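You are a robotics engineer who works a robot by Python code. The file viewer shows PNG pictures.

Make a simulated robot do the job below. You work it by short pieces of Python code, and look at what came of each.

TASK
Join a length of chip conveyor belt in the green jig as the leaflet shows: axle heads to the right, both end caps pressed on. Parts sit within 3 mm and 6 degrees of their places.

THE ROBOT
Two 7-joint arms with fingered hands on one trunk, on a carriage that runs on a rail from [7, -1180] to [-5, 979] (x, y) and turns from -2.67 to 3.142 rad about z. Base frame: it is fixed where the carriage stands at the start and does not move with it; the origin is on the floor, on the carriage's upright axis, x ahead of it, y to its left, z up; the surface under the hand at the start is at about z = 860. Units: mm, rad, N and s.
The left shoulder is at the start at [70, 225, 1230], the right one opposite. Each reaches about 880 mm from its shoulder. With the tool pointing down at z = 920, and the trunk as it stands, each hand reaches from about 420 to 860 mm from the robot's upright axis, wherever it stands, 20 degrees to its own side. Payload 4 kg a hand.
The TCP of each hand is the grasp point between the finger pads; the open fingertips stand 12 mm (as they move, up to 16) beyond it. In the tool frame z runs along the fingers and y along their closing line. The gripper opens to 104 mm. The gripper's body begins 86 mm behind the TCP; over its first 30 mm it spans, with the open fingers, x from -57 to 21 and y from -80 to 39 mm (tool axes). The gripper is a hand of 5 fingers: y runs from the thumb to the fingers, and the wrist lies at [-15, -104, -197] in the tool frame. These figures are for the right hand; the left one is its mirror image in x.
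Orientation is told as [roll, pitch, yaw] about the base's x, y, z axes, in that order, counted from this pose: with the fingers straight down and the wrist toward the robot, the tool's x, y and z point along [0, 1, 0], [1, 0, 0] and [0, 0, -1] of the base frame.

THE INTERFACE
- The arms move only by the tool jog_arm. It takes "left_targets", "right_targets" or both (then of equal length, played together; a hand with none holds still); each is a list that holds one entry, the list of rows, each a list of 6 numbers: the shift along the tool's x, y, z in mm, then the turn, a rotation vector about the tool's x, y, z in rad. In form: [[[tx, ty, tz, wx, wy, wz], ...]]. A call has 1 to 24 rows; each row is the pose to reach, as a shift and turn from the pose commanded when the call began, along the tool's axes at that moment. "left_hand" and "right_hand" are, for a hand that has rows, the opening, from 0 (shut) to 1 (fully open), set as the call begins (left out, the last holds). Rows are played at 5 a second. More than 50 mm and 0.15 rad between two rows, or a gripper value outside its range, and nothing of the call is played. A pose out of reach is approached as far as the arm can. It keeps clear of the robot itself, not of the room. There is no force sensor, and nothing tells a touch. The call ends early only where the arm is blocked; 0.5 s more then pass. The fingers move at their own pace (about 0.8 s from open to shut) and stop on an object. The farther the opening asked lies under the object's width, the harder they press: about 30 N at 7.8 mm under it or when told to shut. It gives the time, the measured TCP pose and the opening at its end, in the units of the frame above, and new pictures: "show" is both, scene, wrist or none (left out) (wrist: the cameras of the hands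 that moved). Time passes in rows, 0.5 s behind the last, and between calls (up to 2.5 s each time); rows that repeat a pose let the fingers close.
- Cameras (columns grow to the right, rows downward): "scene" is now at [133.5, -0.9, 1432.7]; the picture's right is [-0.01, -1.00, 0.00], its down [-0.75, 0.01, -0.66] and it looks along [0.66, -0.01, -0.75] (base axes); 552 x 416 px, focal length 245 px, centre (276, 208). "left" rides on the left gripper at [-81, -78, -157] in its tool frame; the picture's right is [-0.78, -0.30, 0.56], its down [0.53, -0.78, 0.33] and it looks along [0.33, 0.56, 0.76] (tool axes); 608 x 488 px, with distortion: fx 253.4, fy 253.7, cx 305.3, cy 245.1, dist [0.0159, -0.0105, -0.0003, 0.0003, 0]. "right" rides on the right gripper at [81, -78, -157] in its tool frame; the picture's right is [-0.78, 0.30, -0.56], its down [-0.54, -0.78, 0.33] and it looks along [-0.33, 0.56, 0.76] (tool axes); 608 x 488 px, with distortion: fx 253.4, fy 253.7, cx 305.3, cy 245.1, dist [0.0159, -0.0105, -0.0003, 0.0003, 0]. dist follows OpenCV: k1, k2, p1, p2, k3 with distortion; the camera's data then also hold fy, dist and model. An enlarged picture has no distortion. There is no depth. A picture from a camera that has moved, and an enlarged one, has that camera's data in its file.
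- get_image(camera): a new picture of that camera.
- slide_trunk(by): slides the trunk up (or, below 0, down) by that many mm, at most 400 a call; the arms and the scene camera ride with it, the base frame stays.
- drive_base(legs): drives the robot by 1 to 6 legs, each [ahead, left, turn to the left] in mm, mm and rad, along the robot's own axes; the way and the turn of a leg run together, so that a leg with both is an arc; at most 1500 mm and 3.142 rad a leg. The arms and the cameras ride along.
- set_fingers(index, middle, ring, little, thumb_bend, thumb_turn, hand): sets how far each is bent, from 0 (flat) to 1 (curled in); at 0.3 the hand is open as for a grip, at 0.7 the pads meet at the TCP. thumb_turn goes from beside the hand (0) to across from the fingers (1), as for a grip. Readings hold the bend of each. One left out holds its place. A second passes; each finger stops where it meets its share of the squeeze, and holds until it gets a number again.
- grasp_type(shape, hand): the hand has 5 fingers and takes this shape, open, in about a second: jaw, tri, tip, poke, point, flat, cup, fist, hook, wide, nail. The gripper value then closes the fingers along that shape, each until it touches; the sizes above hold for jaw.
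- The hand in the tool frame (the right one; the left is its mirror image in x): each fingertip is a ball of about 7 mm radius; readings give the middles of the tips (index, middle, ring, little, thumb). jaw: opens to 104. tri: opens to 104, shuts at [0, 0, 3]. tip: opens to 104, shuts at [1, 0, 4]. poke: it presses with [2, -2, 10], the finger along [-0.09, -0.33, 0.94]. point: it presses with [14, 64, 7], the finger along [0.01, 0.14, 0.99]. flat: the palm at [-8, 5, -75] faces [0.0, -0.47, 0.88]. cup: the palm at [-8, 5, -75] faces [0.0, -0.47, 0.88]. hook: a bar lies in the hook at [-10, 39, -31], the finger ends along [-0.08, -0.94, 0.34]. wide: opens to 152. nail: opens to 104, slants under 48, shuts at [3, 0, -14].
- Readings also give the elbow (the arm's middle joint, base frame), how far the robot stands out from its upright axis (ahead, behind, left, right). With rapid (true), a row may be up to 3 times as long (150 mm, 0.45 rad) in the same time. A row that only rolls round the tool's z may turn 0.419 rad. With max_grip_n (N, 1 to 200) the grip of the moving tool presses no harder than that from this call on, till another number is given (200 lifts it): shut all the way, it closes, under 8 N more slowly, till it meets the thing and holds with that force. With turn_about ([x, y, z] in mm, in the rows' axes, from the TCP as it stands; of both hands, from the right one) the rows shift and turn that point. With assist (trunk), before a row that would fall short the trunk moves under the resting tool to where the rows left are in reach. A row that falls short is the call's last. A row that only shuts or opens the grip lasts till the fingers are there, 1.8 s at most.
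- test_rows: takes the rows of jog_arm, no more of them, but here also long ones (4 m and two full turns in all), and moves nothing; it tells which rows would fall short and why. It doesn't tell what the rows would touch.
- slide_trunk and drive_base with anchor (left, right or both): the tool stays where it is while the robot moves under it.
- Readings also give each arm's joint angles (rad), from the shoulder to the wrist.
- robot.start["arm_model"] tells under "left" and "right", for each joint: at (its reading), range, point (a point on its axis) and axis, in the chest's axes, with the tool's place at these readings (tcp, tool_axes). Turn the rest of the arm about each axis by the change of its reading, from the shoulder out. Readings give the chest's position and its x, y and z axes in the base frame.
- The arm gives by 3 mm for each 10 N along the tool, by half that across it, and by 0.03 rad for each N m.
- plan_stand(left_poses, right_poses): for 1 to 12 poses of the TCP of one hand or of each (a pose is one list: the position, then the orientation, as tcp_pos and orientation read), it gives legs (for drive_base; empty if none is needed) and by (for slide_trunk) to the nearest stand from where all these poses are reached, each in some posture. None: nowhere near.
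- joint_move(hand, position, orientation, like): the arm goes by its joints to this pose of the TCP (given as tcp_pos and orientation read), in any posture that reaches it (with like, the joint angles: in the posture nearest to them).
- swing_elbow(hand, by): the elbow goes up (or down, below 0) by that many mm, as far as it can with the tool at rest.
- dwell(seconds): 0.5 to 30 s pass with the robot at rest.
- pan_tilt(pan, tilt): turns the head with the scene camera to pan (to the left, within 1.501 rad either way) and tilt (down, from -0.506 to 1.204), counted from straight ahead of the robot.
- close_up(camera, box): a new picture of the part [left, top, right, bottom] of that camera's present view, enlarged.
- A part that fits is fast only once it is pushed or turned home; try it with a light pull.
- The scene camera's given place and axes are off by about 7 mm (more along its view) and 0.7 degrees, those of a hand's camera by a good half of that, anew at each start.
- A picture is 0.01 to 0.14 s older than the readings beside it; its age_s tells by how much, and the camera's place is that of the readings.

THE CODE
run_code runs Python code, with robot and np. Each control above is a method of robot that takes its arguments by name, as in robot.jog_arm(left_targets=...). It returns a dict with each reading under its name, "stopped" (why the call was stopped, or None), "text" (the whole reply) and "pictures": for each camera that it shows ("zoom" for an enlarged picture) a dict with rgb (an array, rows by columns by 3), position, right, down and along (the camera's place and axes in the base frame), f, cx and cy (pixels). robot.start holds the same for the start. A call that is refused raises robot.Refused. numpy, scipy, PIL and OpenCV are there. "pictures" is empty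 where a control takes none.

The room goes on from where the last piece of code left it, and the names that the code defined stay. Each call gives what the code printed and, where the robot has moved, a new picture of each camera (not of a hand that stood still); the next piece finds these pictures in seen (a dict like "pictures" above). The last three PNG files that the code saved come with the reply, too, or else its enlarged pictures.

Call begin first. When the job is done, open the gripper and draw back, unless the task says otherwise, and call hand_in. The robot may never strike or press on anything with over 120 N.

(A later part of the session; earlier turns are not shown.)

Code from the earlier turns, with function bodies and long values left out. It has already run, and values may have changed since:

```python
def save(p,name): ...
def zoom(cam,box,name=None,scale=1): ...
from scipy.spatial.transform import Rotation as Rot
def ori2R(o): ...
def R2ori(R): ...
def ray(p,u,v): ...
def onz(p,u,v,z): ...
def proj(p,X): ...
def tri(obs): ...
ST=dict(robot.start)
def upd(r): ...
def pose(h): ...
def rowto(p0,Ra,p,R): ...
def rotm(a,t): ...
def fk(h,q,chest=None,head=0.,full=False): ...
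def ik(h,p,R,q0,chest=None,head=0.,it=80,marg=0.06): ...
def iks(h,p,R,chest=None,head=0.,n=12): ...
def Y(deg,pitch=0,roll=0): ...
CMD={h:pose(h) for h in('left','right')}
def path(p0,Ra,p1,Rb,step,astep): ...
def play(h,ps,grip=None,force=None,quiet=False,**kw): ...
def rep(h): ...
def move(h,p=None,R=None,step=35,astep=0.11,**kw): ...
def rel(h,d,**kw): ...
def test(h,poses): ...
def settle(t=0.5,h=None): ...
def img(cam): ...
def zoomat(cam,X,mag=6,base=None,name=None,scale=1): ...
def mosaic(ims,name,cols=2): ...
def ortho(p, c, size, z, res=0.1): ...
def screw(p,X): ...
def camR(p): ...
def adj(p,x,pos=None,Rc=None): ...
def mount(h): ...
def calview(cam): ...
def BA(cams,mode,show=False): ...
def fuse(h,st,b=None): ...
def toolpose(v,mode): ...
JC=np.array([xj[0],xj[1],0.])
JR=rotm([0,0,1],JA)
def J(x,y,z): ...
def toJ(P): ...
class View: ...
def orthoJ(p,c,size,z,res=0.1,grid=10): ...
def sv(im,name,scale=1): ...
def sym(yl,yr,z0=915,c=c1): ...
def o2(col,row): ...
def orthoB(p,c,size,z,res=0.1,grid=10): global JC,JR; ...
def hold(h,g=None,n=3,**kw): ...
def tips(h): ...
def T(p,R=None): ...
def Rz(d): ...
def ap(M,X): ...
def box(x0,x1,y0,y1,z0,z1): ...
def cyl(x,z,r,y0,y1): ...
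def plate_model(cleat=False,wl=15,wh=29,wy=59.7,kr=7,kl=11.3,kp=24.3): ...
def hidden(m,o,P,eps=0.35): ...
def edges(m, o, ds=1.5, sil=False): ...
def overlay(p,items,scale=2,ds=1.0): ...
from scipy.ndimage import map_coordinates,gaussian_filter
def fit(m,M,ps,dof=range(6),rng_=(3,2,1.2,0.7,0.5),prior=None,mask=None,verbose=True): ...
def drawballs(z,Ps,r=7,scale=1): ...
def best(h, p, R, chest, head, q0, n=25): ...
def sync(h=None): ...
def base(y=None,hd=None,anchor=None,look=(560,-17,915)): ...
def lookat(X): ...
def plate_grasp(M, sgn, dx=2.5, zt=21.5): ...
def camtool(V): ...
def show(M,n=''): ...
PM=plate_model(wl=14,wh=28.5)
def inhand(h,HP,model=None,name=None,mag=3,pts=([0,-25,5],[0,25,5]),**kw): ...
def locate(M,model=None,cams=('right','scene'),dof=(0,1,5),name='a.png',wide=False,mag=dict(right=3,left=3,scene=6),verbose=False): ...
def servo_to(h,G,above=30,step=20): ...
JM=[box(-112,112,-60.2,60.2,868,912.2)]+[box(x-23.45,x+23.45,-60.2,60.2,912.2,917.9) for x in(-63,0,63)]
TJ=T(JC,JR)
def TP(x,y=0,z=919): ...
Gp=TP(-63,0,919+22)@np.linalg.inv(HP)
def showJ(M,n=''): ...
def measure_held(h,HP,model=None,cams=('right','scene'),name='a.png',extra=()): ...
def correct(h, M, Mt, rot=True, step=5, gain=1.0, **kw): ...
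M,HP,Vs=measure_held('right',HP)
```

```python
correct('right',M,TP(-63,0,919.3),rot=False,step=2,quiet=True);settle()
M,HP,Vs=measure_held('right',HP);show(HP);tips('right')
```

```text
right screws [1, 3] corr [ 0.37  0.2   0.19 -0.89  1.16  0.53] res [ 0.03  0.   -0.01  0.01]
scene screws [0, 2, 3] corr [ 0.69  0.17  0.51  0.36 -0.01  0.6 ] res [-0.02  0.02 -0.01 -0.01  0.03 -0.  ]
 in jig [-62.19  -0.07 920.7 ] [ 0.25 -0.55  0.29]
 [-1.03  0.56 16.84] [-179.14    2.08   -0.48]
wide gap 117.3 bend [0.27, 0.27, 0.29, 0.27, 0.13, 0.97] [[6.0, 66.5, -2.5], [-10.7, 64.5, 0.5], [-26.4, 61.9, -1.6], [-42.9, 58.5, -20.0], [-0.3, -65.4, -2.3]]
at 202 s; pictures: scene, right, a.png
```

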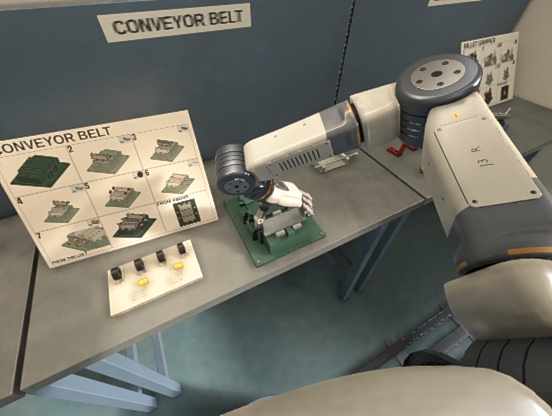

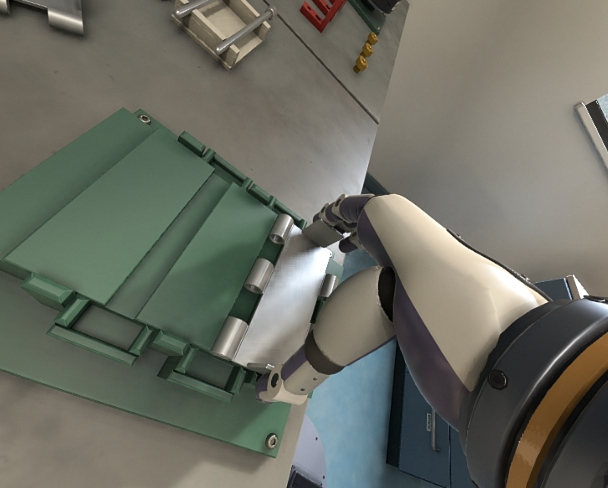

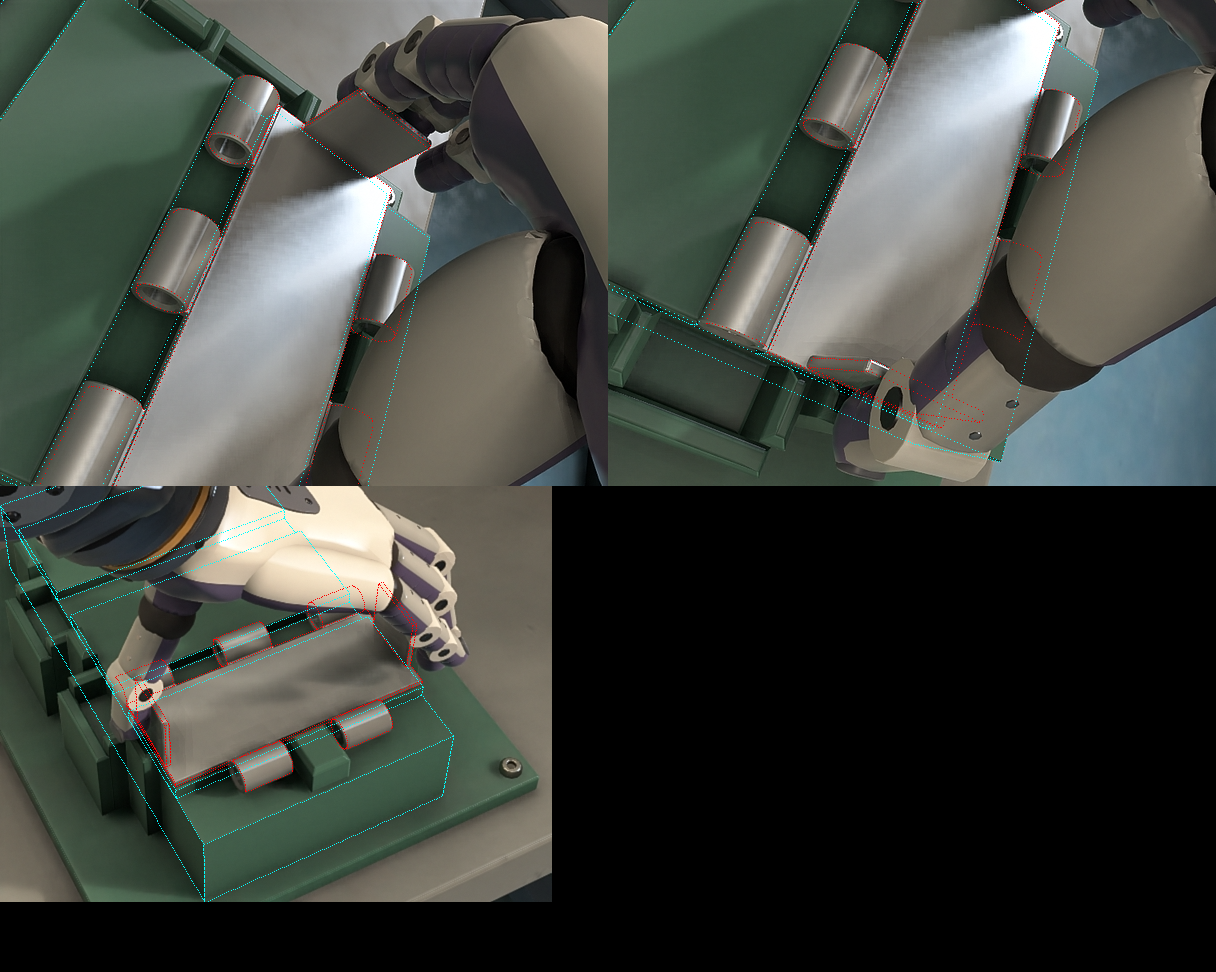

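```python
correct('right',M,TP(-63,0,918.8),rot=False,step=1,quiet=True);settle()
M,HP,Vs=measure_held('right',HP,name=None);show(HP)
hold('right',0.88,5);tips('right')
rel('right',[0,0,45],step=8)
settle()
P1,Vs=locate(TP(-63),dof=range(6));showJ(P1)
```

```text
right screws [1, 3] corr [ 0.28  0.25  0.2  -1.01  1.    0.48] res [ 0.03  0.01 -0.01  0.01]
scene screws [0, 2, 3] corr [ 0.68  0.38  0.61  0.82 -0.1   0.48] res [-0.03  0.    0.   -0.03  0.04  0.02]
 in jig [-62.56   0.06 920.4 ] [ 0.43 -1.1   0.01]
 [-0.88  0.61 16.39] [-178.97    2.6    -0.19]
wide gap 133.9 bend [0.22, 0.22, 0.2, 0.1, 0.0, 1.0] [[6.1, 72.8, -5.8], [-11.1, 74.1, -6.1], [-27.6, 74.8, -9.6], [-43.2, 71.6, -30.7], [-0.5, -75.0, -7.1]]
right t 206.7 p [466.1 -16.3 978.7] ori [ -1.38  -0.74 -89.9 ] err [-1.76  0.41 -0.91] [-0.13 -0.14 -0.15] gap 133.9 elb [313.2, -171.3, 1295.5]
fit [465.34 -17.2  920.32] [ 0.48 -0.6   0.2 ] med 0.122 n 1344
 in jig [-62.53   0.2  920.32] [ 0.48 -0.6  -0.24]
at 207 s; pictures: scene, right, a.png
```

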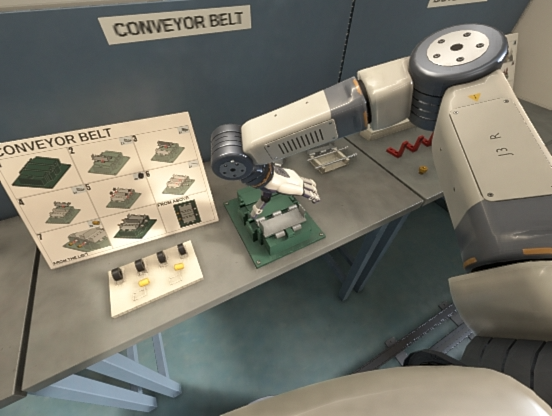

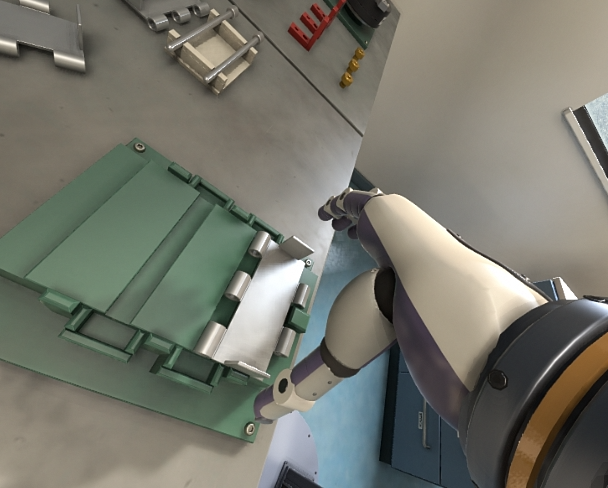

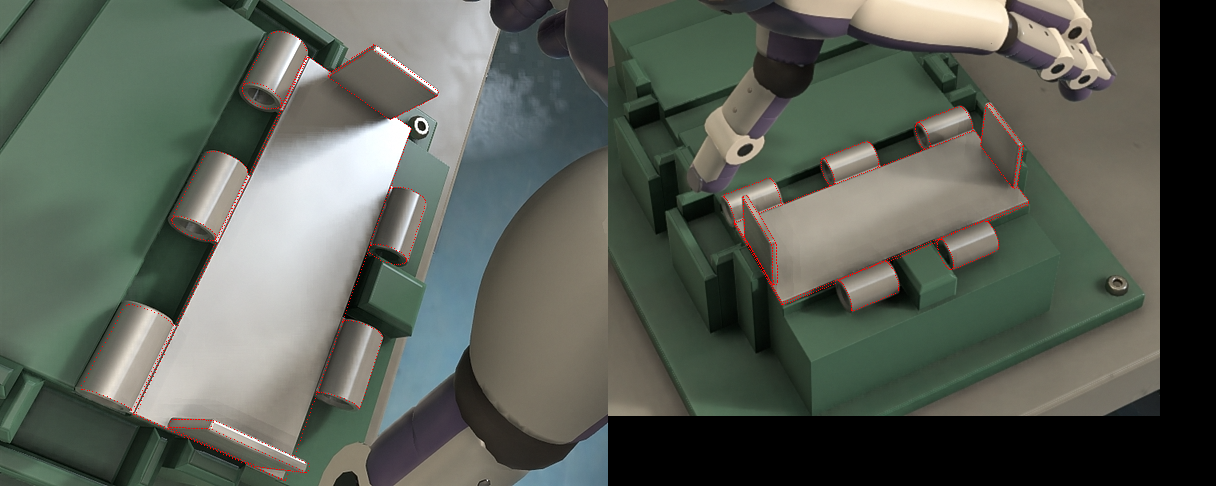

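```python
PV=[]
def grab(cams,M,mag=4,pts=([0,-30,0],[0,30,0])):
    out=[]
    for c in cams:
        V=View(c)
        out+=[V.zoom(ap(M,[0,0,0]),6)] if c=='scene' else [V.zoom(ap(M,q),mag) for q in pts]
    return out
PV+=grab(['right','scene'],P1)
move('right',[540,-40,1000],Y(-45),quiet=True)
base(0,0,anchor='right',look=(500,-17,915))
PV+=grab(['right'],P1)
move('right',[560,-110,990],Y(0),quiet=True);settle()
PV+=grab(['right','scene'],P1)
move('right',[540,-130,990],Y(50),quiet=True);settle()
PV+=grab(['right'],P1)
P1=fit(PM,P1,PV);showJ(P1)
mosaic([overlay(z,[(PM,P1),(JM,TJ)],1) for z in PV[-5:]],'a.png')
```

```text
right screws [0, 1, 3] corr [ 0.6   0.4   0.03 -1.34 -0.59  0.46] res [-0.1   0.15  0.01 -0.11  0.12 -0.02]
scene screws [0, 2, 3] corr [0.37 0.46 0.42 0.84 0.37 0.46] res [-0.03 -0.01  0.02 -0.03  0.02  0.04]
base None [-0.6, -0.1, -0.003] []
right screws [1, 2] corr [ 0.08  0.22  0.26 -0.51  0.4  -0.37] res [-0.02  0.    0.02  0.01]
right screws [1, 2] corr [-0.36  0.05  0.1  -0.37 -0.96  0.44] res [-0.04  0.01  0.02 -0.01]
scene screws [0, 1, 2, 3] corr [-0.18  0.65  0.25  0.88  0.49 -0.26] res [-0.01 -0.05 -0.06  0.01  0.09 -0.06 -0.03  0.1 ]
right screws [0, 1, 3] corr [ 0.44  0.13  0.2   0.65 -0.18  0.55] res [ 0.1   0.02 -0.04  0.05 -0.03 -0.07]
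fit [465.13 -17.05 920.52] [ 0.27 -0.22  0.04] med 0.119 n 4567
 in jig [-62.74   0.36 920.52] [ 0.27 -0.22 -0.4 ]
at 223 s; pictures: scene, right, left, a.png
```

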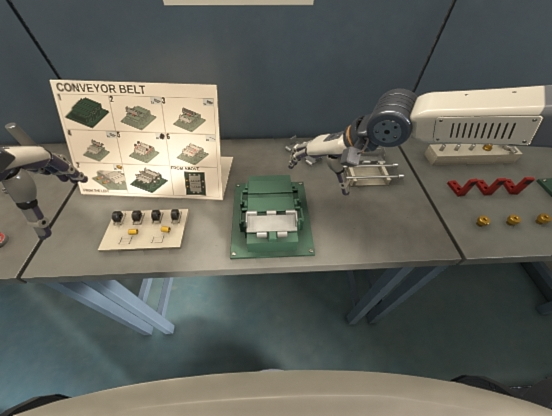

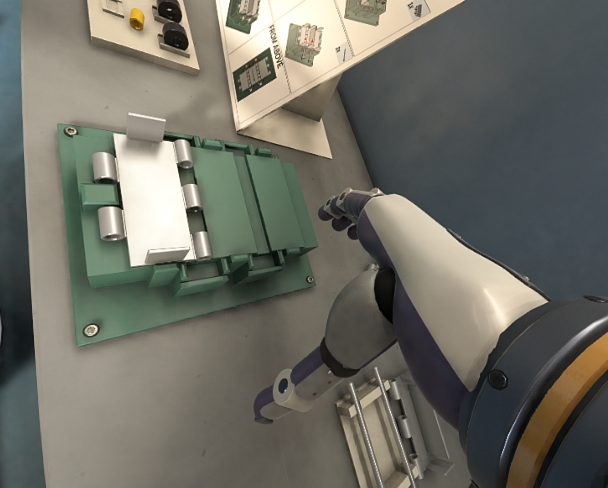

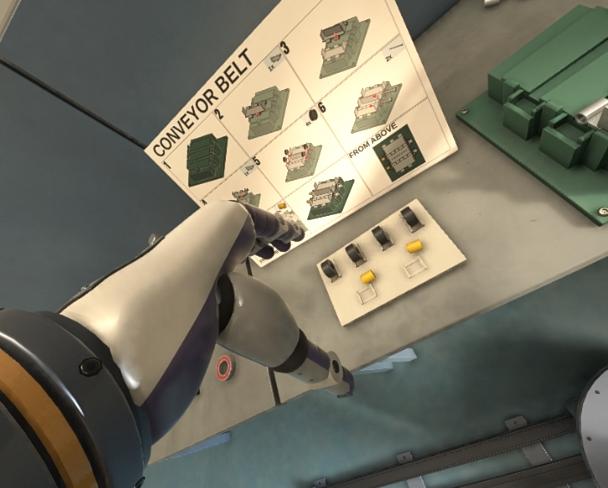

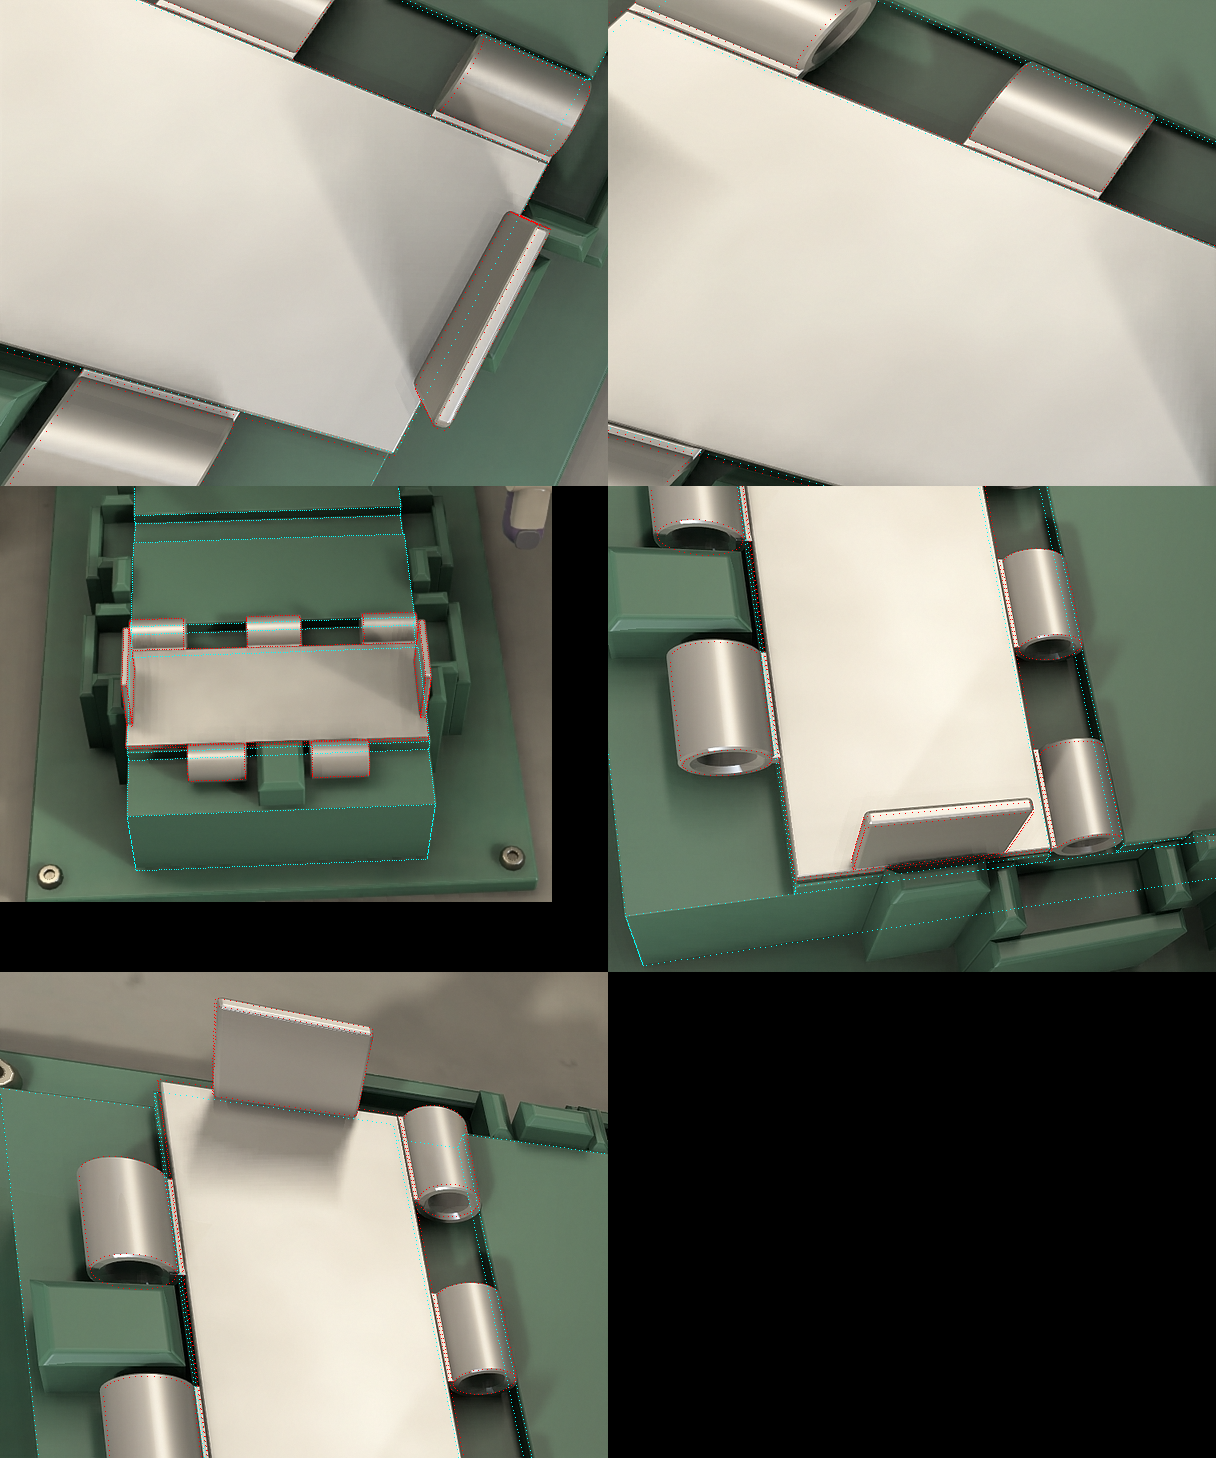

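```python
ZA=920.3
move('right',[600,-320,1010],Y(10),quiet=True);lookat((700,-330,880));settle()
VR=View('right');VS=View('scene')
pC=[770,-340,868]
zC=VR.zoom(pC,3);sC=VS.zoom(pC,5)
mosaic([orthoB(zC,pC,(160,160),868.5,0.25),orthoB(sC,pC,(160,160),868.5,0.25)],'a.png')
```

```text
right screws [1] corr [-0.04 -0.23 -0.11  0.66 -0.3   0.4 ] res [-0.   -0.01]
scene screws [0, 1, 2, 3] corr [ 0.42  0.27  0.34  1.49 -0.17  0.47] res [-0.   -0.02 -0.06  0.04  0.05 -0.09  0.02  0.07]
at 226 s; pictures: scene, right, a.png
```

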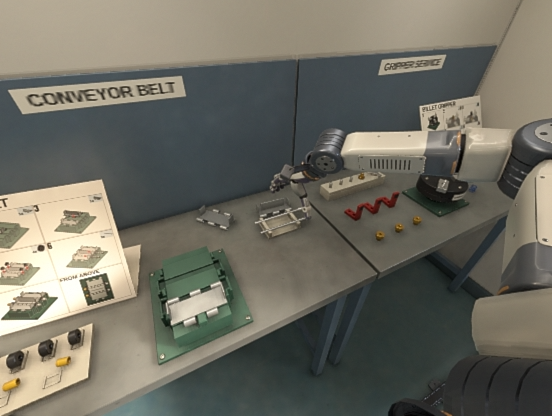

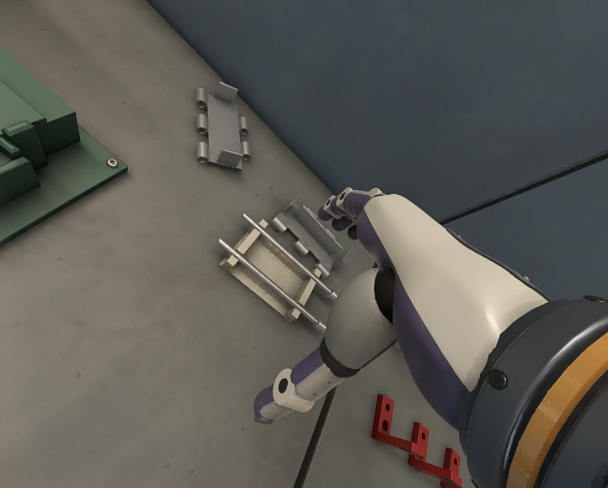

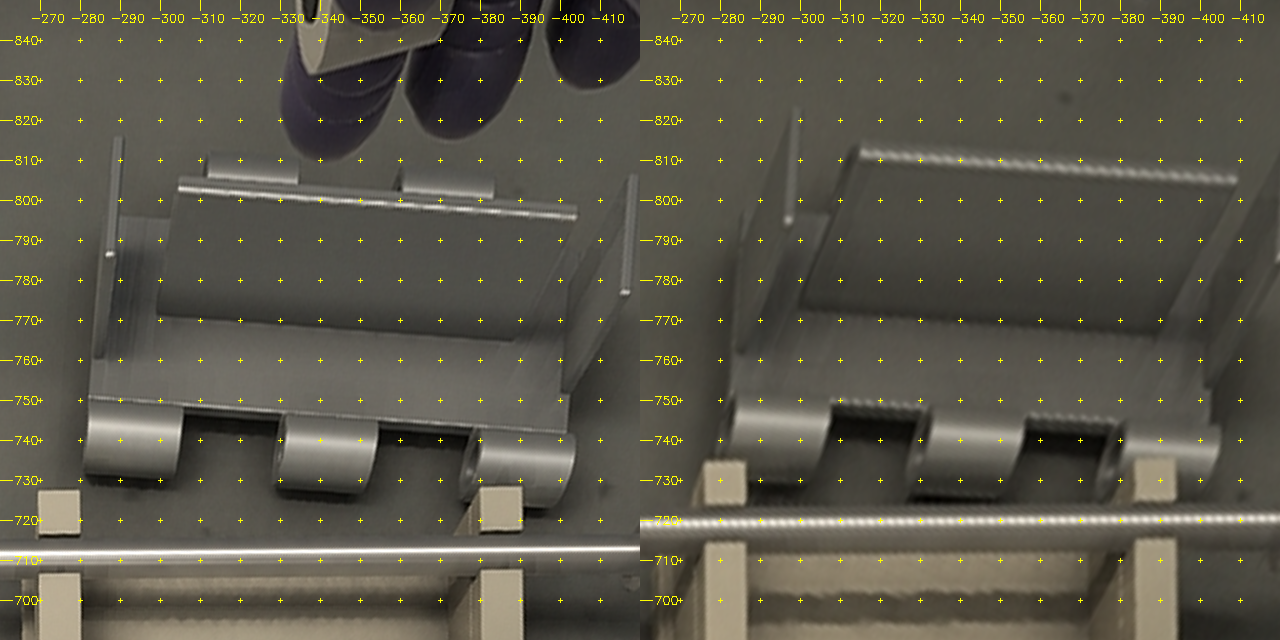

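```python
def plate_model(cleat=False,wl=14,wh=28.5,wy=59.8,kr=7.3,kl=11.3,kp=24.3,dt=1.2):
    m=[box(-23.2,23.2,-60,60,-dt,dt),box(-wl,wl,wy-2.2,wy,dt,wh),box(-wl,wl,-wy,-wy+2.2,dt,wh)]
    for k in(-2,0,2): m.append(cyl(31.5,0,kr,k*kp-kl,k*kp+kl))
    for k in(-1,1): m.append(cyl(-31.5,0,kr,k*kp-kl,k*kp+kl))
    if cleat: m.append(box(-1.2,1.2,-45,45,dt,29.5))
    return m
for kr in(6.8,7.1,7.4,7.7):
    print(kr,end=' ');fit(plate_model(kr=kr),P1,PV)
PM=plate_model();CM=plate_model(True)
MC=fit(CM,T([770,-344,867.4],Rz(175.8)),[zC,sC],dof=(0,1,5))
move('right',[600,-330,1010],Y(30),quiet=True)
base(-260,35,anchor='right',look=(740,-340,880))
G=plate_grasp(MC,-1,zt=15);print(G[:3,3],np.degrees(R2ori(G[:3,:3])))
test('right',[(G[:3,3]+[-60,0,100],G[:3,:3]),(G[:3,3],G[:3,:3])])
print(best('right',G[:3,3],G[:3,:3],np.array(ST['chest position']),ST['robot x, y, heading'][2],ST['right_joint angles']))
mosaic([overlay(z,[(CM,MC)],1) for z in [zC,sC]],'a.png')
```

```text
6.8 fit [465.14 -17.07 920.53] [ 0.29 -0.42  0.05] med 0.097 n 4595
7.1 fit [465.24 -17.06 920.27] [ 0.19 -0.38 -0.01] med 0.105 n 4593
7.4 fit [465.23 -17.05 920.1 ] [ 0.24 -0.17  0.02] med 0.127 n 4545
7.7 fit [465.23 -17.03 920.16] [ 0.24  0.1  -0.02] med 0.113 n 4576
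fit [ 769.25 -343.6   867.4 ] [  0.    0.  175.9] med 0.079 n 1396
base None [2.7, -261.6, 0.611] []
[ 766.75 -343.43  880.4 ] [ 0.   0.  85.9]
every row is in reach
right fingertips at the last pose, as now bent (base frame): [[766.0, -269.0, 886.0], [783.0, -270.0, 886.0], [799.0, -271.0, 889.0], [815.0, -275.0, 910.0], [762.0, -417.0, 887.0]]
(array([ 1.06,  1.12, -1.13,  0.98,  2.02, -1.15, -1.24]), np.float64(0.8447046230847826), array([ 479.56, -565.08, 1126.94]))
at 240 s; pictures: scene, right, left, a.png
```

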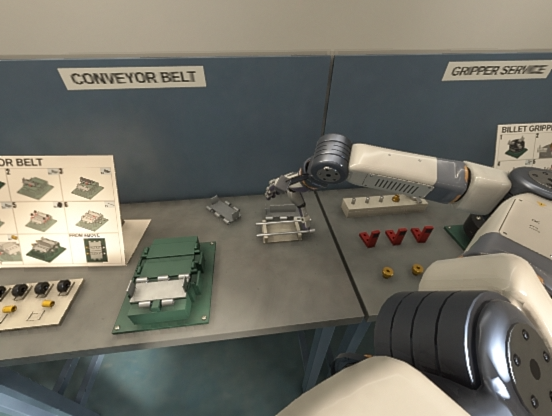

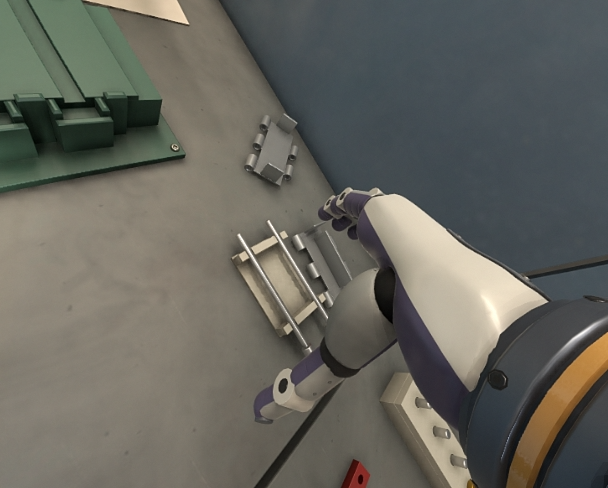

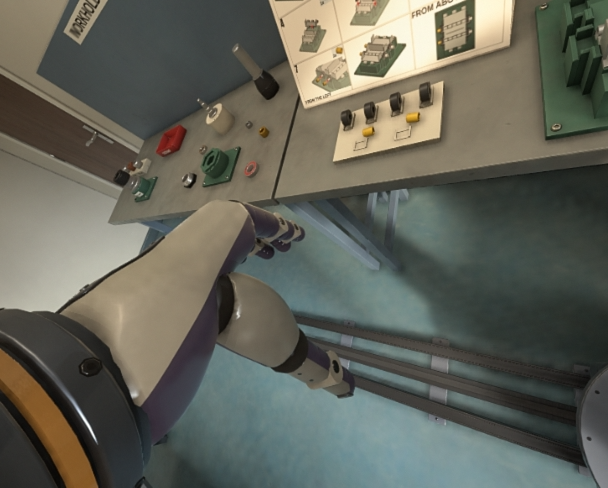

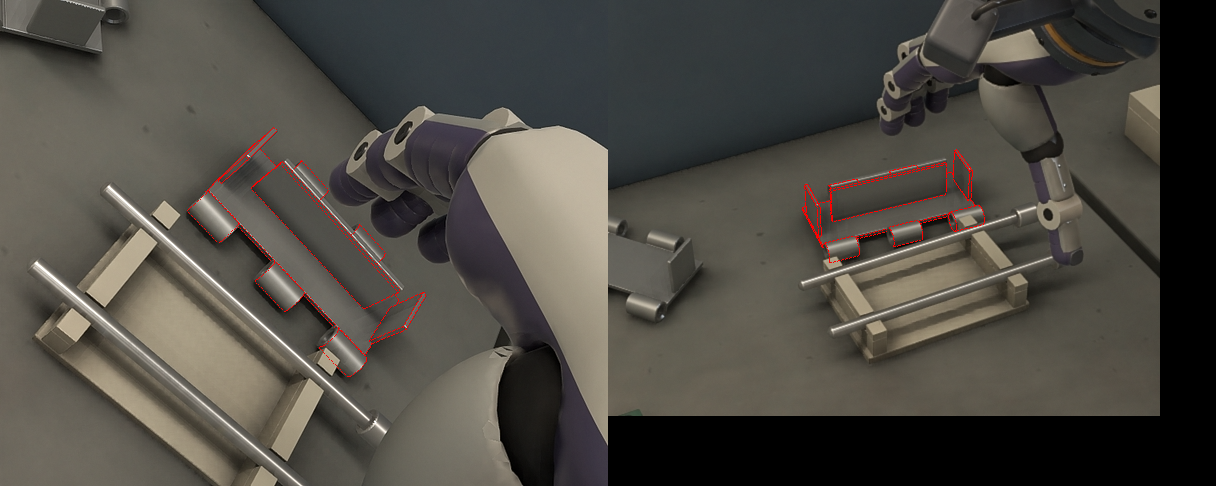

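```python
move('right',G[:3,3]+[-50,0,110],G[:3,:3],grip=0.9,quiet=True)
move('right',G[:3,3]+[0,0,42],G[:3,:3],step=20);settle()
MC,Vs=locate(MC,CM)
Tt=camtool(Vs['right']);print(ap(np.linalg.inv(MC)@Tt,ST['right_fingertips']))
```

```text
right t 244.0 p [ 767.5 -341.8  923. ] ori [ 0.23 -0.17 85.66] err [0.75 1.63 0.6 ] [ 0.19  0.22 -0.24] gap 138.3 elb [491.4, -564.6, 1210.4]
fit [ 767.67 -344.47  867.4 ] [  0.     0.   175.74] med 0.104 n 1578
[[  5.97 -76.39  63.82]
 [-10.22 -76.54  63.47]
 [-26.54 -76.59  66.82]
 [-44.19 -72.92  86.06]
 [  0.02  74.83  65.17]]
at 244 s; pictures: scene, right, a.png
```

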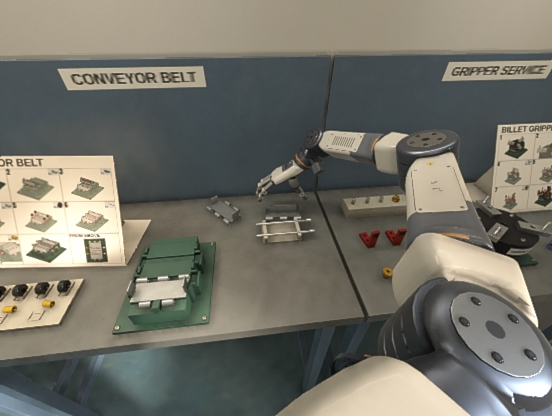

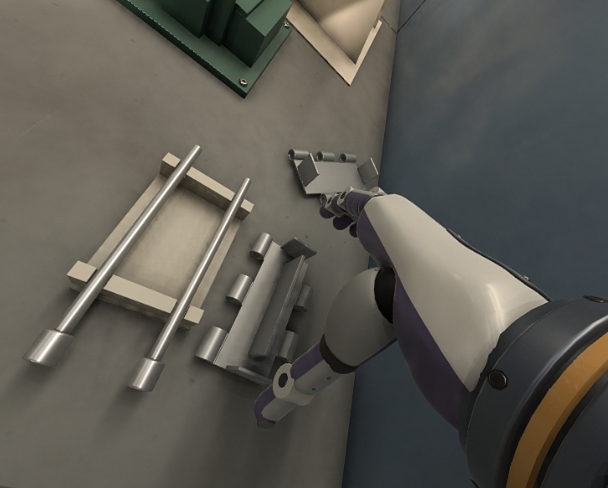

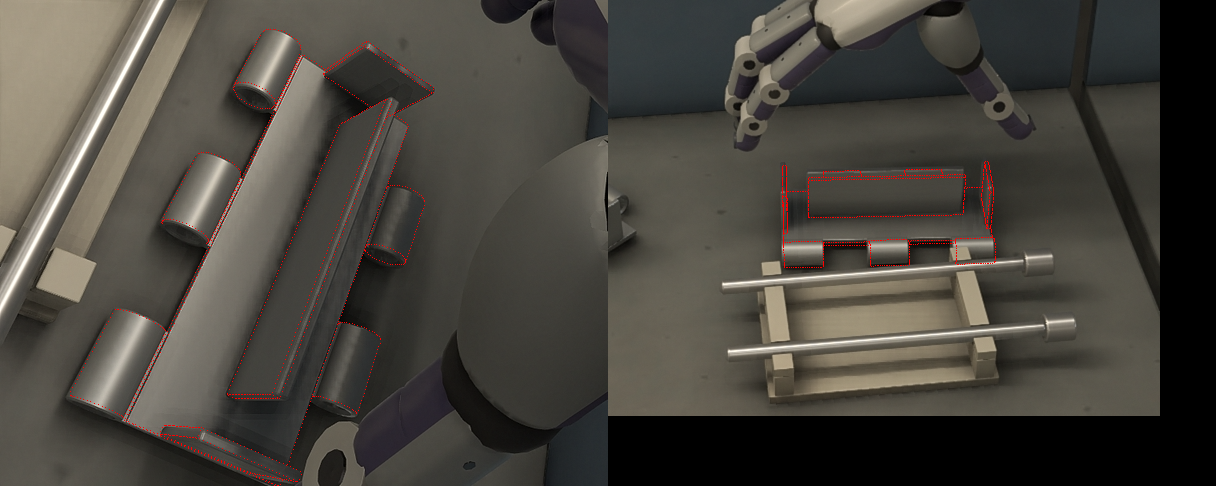

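```python
CM[-1]=box(-1.2,1.2,-45,45,1.2,31)
def pick_plate(M,Tt,model):
    G=plate_grasp(M,-1,zt=14.5);d=G[:3,3]-Tt[:3,3];print(d);rel('right',d,step=10)
    hold('right',0.72,8,force=10);tips('right');rep('right')
    HP=np.linalg.inv(G)@M;HP[2,3]+=1
    rel('right',[0,0,9],step=3)
    HP[2,3]+=1.5
    for k in range(5):
        HP=inhand('right',HP,model,name='a.png');print(ST['clock'],ST['right_tcp_pos'],ST['right_finger_gap']);settle(2.5)
    return HP
HP=pick_plate(MC,Tt,CM)
```

```text
[ -1.78  -1.35 -43.14]
right t 245.8 p [ 765.8 -344.3  878.7] ori [ 0.23  0.   85.54] err [ 0.83  0.48 -0.56] [ 0.02  0.23 -0.35] gap 138.3 elb [494.0, -555.1, 1188.0]
wide gap 119.2 bend [0.25, 0.28, 0.3, 0.31, 0.0, 1.0] [[5.7, 67.8, -1.4], [-11.0, 63.1, 1.0], [-27.0, 59.3, 0.5], [-44.1, 57.8, -19.1], [-0.1, -72.1, -5.2]]
right t 247.8 p [ 765.9 -343.6  880.9] ori [ 0.11 -0.4  85.54] err [0.93 1.18 1.64] [ 0.41  0.08 -0.35] gap 119.2 elb [494.0, -555.1, 1188.0]
right t 248.9 p [ 764.8 -342.9  886.8] ori [ 0.11 -0.17 85.71] err [-0.17  1.88 -1.46] [ 0.18  0.1  -0.18] gap 119.0 elb [492.3, -558.0, 1192.7]
in hand [-1.21 -0.77 16.22] [179.93   2.4   -1.15]
248.9 [764.8, -342.9, 886.8] 119.0
in hand [-0.77 -0.68 17.01] [180.     2.6   -0.94]
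251.4 [766.1, -343.4, 888.8] 113.8
in hand [-0.73 -0.76 17.26] [179.97   2.47  -0.69]
253.9 [766.0, -343.4, 889.0] 113.6
in hand [-0.69 -0.81 17.2 ] [179.99   2.47  -0.69]
256.4 [766.0, -343.4, 889.0] 113.6
in hand [-0.75 -0.84 17.12] [179.91   2.48  -0.61]
258.9 [765.9, -343.4, 889.1] 113.7
at 261 s; pictures: scene, right, a.png
```

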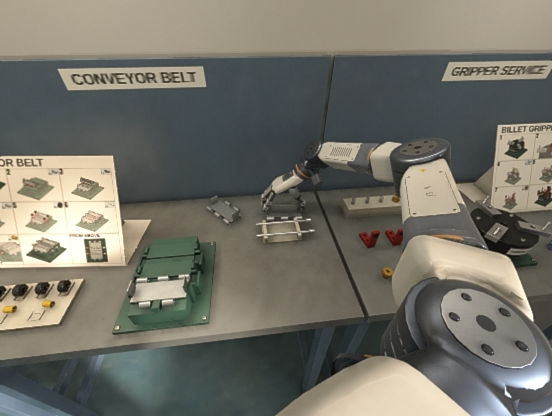

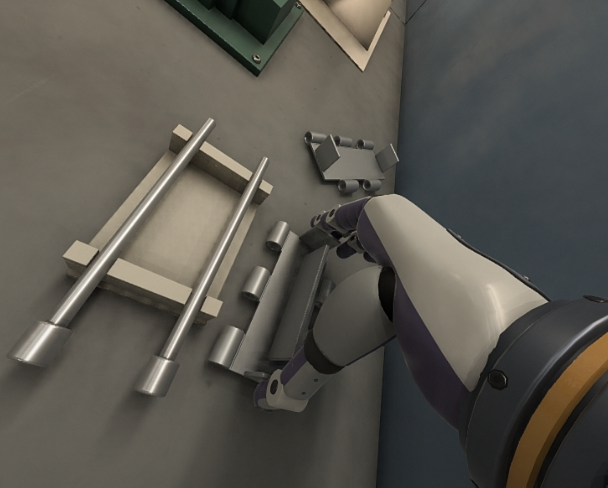

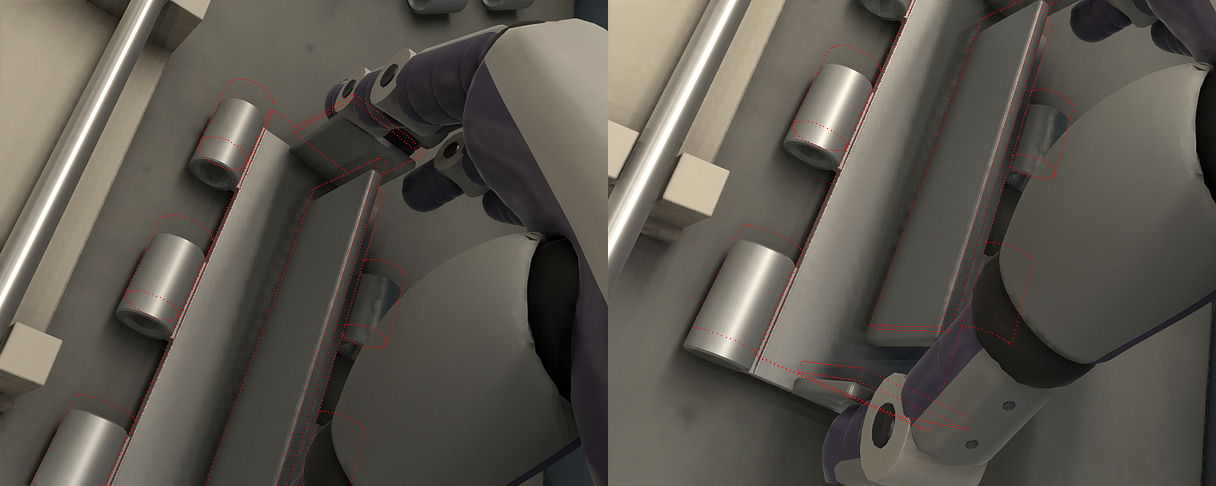

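```python
def score(m,M,ps):
    tot=0;n_=0
    for p in ps:
        g=gaussian_filter(np.log(np.asarray(p['rgb'],float)+25).mean(2),1.0)
        o=ap(np.linalg.inv(M),p['position']);P,Tn=edges(m,o,1.2,True);uv=proj(p,ap(M,P));t=proj(p,ap(M,P+Tn*.1))-uv;t/=np.linalg.norm(t,axis=1)[:,None]+1e-9;n=np.stack([-t[:,1],t[:,0]],1)
        f=lambda q:map_coordinates(g,[q[:,1],q[:,0]],order=1,mode='nearest')
        tot+=np.minimum(np.abs(f(uv+n*1.2)-f(uv-n*1.2)),0.15).sum();n_+=len(P)
    return tot/n_
def mfit(m,M,ps,offs=((0,0,0),(0,3,0),(0,-3,0),(0,6,0),(0,-6,0),(0,0,-3),(0,0,3)),**kw):
    c=[fit(m,M@T(o),ps,verbose=False,**kw) for o in offs];s=[score(m,x,ps) for x in c];return c[int(np.argmax(s))]
def inhand(h,HP,model=None,name='a.png',mag=3,pts=([0,-25,5],[0,25,5]),multi=False,**kw):
    model=model or PM
    V=View(h,False);Tt=camtool(V);M0=Tt@HP
    zr=[V.zoom(ap(M0,q),mag) for q in pts];M1=mfit(model,M0,zr,**kw) if multi else fit(model,M0,zr,verbose=False,**kw)
    H=np.linalg.inv(Tt)@M1;show(H,'in hand (score %.3f)'%score(model,M1,zr))
    if name: mosaic([overlay(z,[(model,M1)],1) for z in zr],name)
    return H
HP=inhand('right',HP,CM,multi=True);tips('right')
for k in range(3):
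    settle(3);HP=inhand('right',HP,CM);print(ST['right_tcp_pos'],ST['right_finger_gap'])
```

```text
in hand (score 0.086) [-2.47 -4.04 21.19] [-179.23   -0.97   -0.23]
wide gap 113.7 bend [0.26, 0.29, 0.33, 0.33, 0.0, 0.97] [[6.9, 65.6, 0.1], [-9.6, 61.3, 2.7], [-27.1, 54.5, -0.2], [-42.6, 55.3, -18.3], [0.1, -69.6, -4.8]]
in hand (score 0.084) [-2.28 -4.06 21.26] [-179.2    -0.93   -0.34]
[766.1, -343.5, 889.1] 113.7
in hand (score 0.085) [-2.32 -4.02 21.37] [-179.26   -0.91   -0.36]
[766.0, -343.5, 889.1] 113.7
in hand (score 0.085) [-2.31 -4.02 21.39] [-179.23   -0.89   -0.35]
[766.0, -343.5, 889.1] 113.7
at 270 s; pictures: scene, a.png
```

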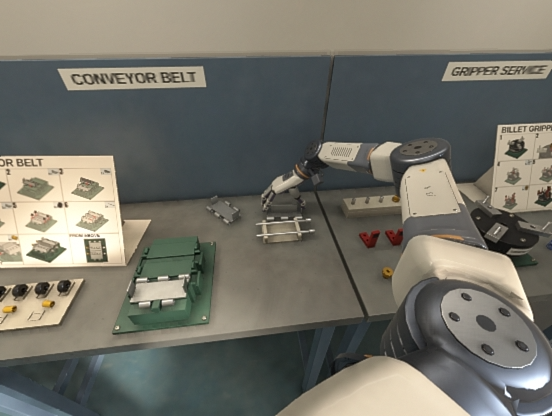

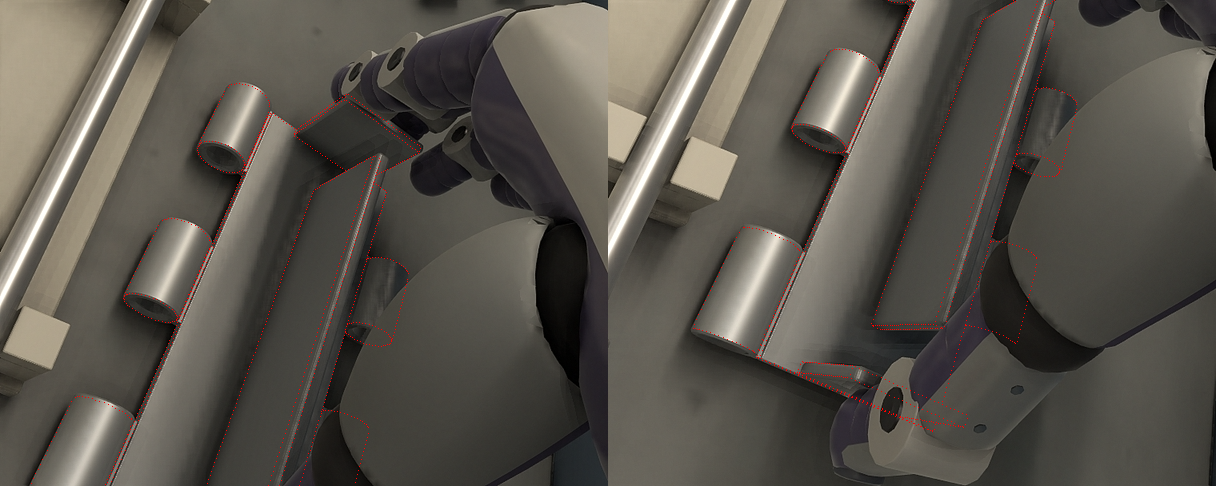

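```python
hold('right',0.87,5);tips('right')
rel('right',[0,0,10],step=5,quiet=True);settle()
MC0=MC@T([0,3,0])
MC,Vs=locate(MC0,CM,cams=('right',));Tt=camtool(Vs['right']);show(np.linalg.inv(Tt)@MC)
def pick_plate(M,Tt,model,oy=2.5,zt=15,g=0.72):
    G=plate_grasp(M,-1,zt=zt,dx=3.5)@T([0,-oy,0]);d=G[:3,3]-Tt[:3,3];print(d)
    move('right',CMD['right'][0]+d*[1,1,0],G[:3,:3]@Tt[:3,:3].T@CMD['right'][1],quiet=True);rel('right',d*[0,0,1],step=6)
    hold('right',g,8,force=10);tips('right');rep('right')
    HP=inhand('right',np.linalg.inv(G)@M,model,multi=True)
    rel('right',[0,0,8],step=3);HP[2,3]+=2
    for k in range(4):
        HP=inhand('right',HP,model,multi=(k==0));print(ST['clock'],ST['right_tcp_pos'],ST['right_finger_gap']);settle(2.5)
    tips('right');return HP
HP=pick_plate(MC,Tt,CM)
```

```text
wide gap 132.6 bend [0.22, 0.22, 0.21, 0.12, 0.0, 1.0] [[6.2, 72.9, -5.4], [-11.4, 73.7, -5.2], [-26.9, 72.7, -9.2], [-43.1, 70.2, -29.2], [-0.3, -73.9, -7.1]]
fit [ 766.92 -348.9   867.4 ] [  0.     0.   176.18] med 0.113 n 825
 [-3.09 -4.16 30.17] [-179.91   -0.09   -0.63]
[ -0.95  -6.6  -17.18]
right t 275.0 p [ 764.1 -348.7  879.9] ori [ 0.23  0.   86.52] err [ 0.08  2.68 -1.18] [ 0.11  0.32 -0.  ] gap 132.6 elb [488.5, -561.0, 1188.1]
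wide gap 119.4 bend [0.25, 0.26, 0.28, 0.3, 0.14, 0.97] [[5.5, 67.6, -3.0], [-11.1, 66.9, 0.4], [-27.0, 61.8, -0.9], [-42.9, 59.0, -20.9], [-0.4, -65.5, -2.1]]
right t 277.1 p [ 763.1 -350.9  881.5] ori [ 0.   -0.23 86.52] err [-0.92  0.48  0.42] [ 0.32  0.08 -0.  ] gap 119.4 elb [492.4, -563.9, 1186.2]
in hand (score 0.088) [-3.45  1.98 15.2 ] [-179.75   -0.8     0.39]
right t 278.1 p [ 764.7 -350.9  886.8] ori [ 0.23 -0.06 86.52] err [ 0.68  0.48 -2.28] [ 0.16  0.31 -0.  ] gap 120.2 elb [488.4, -560.9, 1189.5]
in hand (score 0.089) [-3.    2.05 15.81] [-179.5    -0.34    0.45]
278.1 [764.7, -350.9, 886.8] 120.2
in hand (score 0.089) [-3.16  1.54 15.78] [-179.31   -1.02    0.38]
280.6 [765.0, -350.5, 886.6] 120.1
in hand (score 0.087) [-2.47  1.03 16.34] [-179.47    0.2     0.38]
283.1 [765.0, -350.5, 886.6] 118.3
in hand (score 0.087) [-2.51  1.01 16.42] [-179.32    0.21    0.45]
285.6 [764.9, -350.5, 886.6] 118.3
wide gap 118.3 bend [0.26, 0.26, 0.28, 0.3, 0.14, 0.97] [[7.1, 68.2, -2.7], [-11.3, 66.5, -0.2], [-27.0, 61.8, -0.9], [-42.9, 59.0, -20.9], [-0.3, -65.1, -1.4]]
at 288 s; pictures: scene, right, a.png
```

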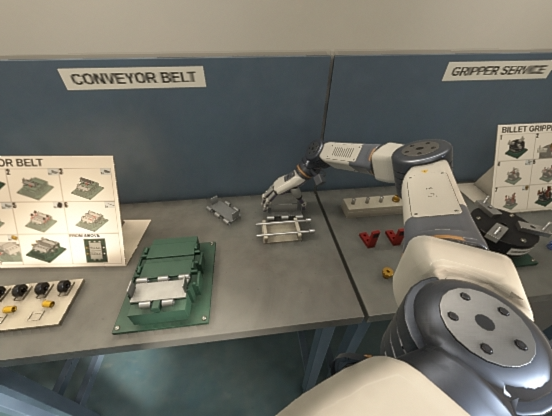

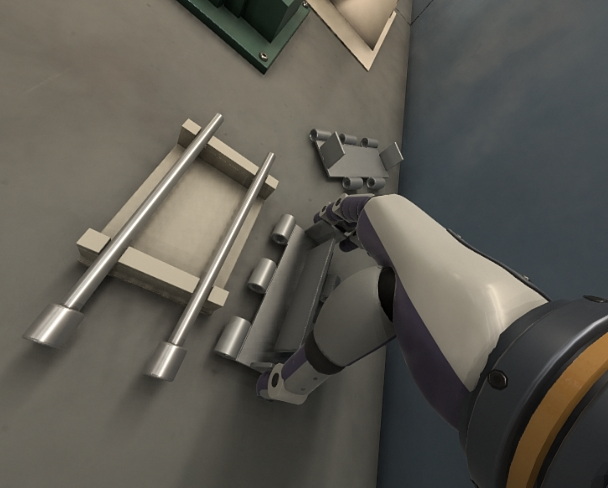

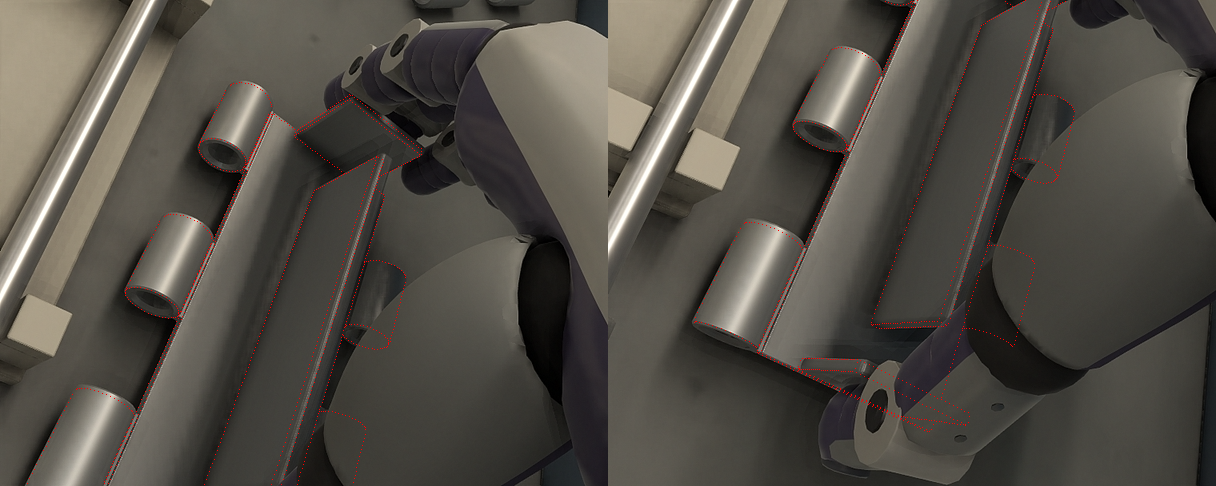

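```python
rel('right',[0,0,4],step=2)
for k in range(5):
    HP=inhand('right',HP,CM);print(ST['clock'],ST['right_tcp_pos'],ST['right_finger_gap']);settle(3)
tips('right')
```

```text
right t 288.9 p [ 765.1 -349.1  891. ] ori [ 0.23 -0.06 86.52] err [ 1.08  2.28 -2.08] [ 0.16  0.31 -0.  ] gap 118.3 elb [489.4, -563.1, 1189.5]
in hand (score 0.089) [-2.63  1.3  16.26] [-179.42    0.33    0.17]
288.9 [765.1, -349.1, 891.0] 118.3
in hand (score 0.089) [-2.39  0.99 15.88] [-179.01    0.45    0.35]
291.9 [765.1, -349.1, 890.9] 120.4
in hand (score 0.089) [-2.39  0.93 15.89] [-178.99    0.43    0.35]
294.9 [765.1, -349.1, 890.9] 120.4
in hand (score 0.089) [-2.41  0.99 15.88] [-179.03    0.44    0.34]
297.9 [765.1, -349.1, 890.9] 120.4
in hand (score 0.089) [-2.41  1.   15.93] [-179.06    0.45    0.32]
300.9 [765.1, -349.1, 890.9] 120.4
wide gap 120.4 bend [0.26, 0.26, 0.28, 0.3, 0.1, 0.97] [[8.2, 67.2, -3.3], [-11.3, 66.5, -0.2], [-27.0, 61.8, -0.9], [-42.9, 59.0, -20.9], [-0.3, -64.5, -2.3]]
at 304 s; pictures: scene, right, a.png
```

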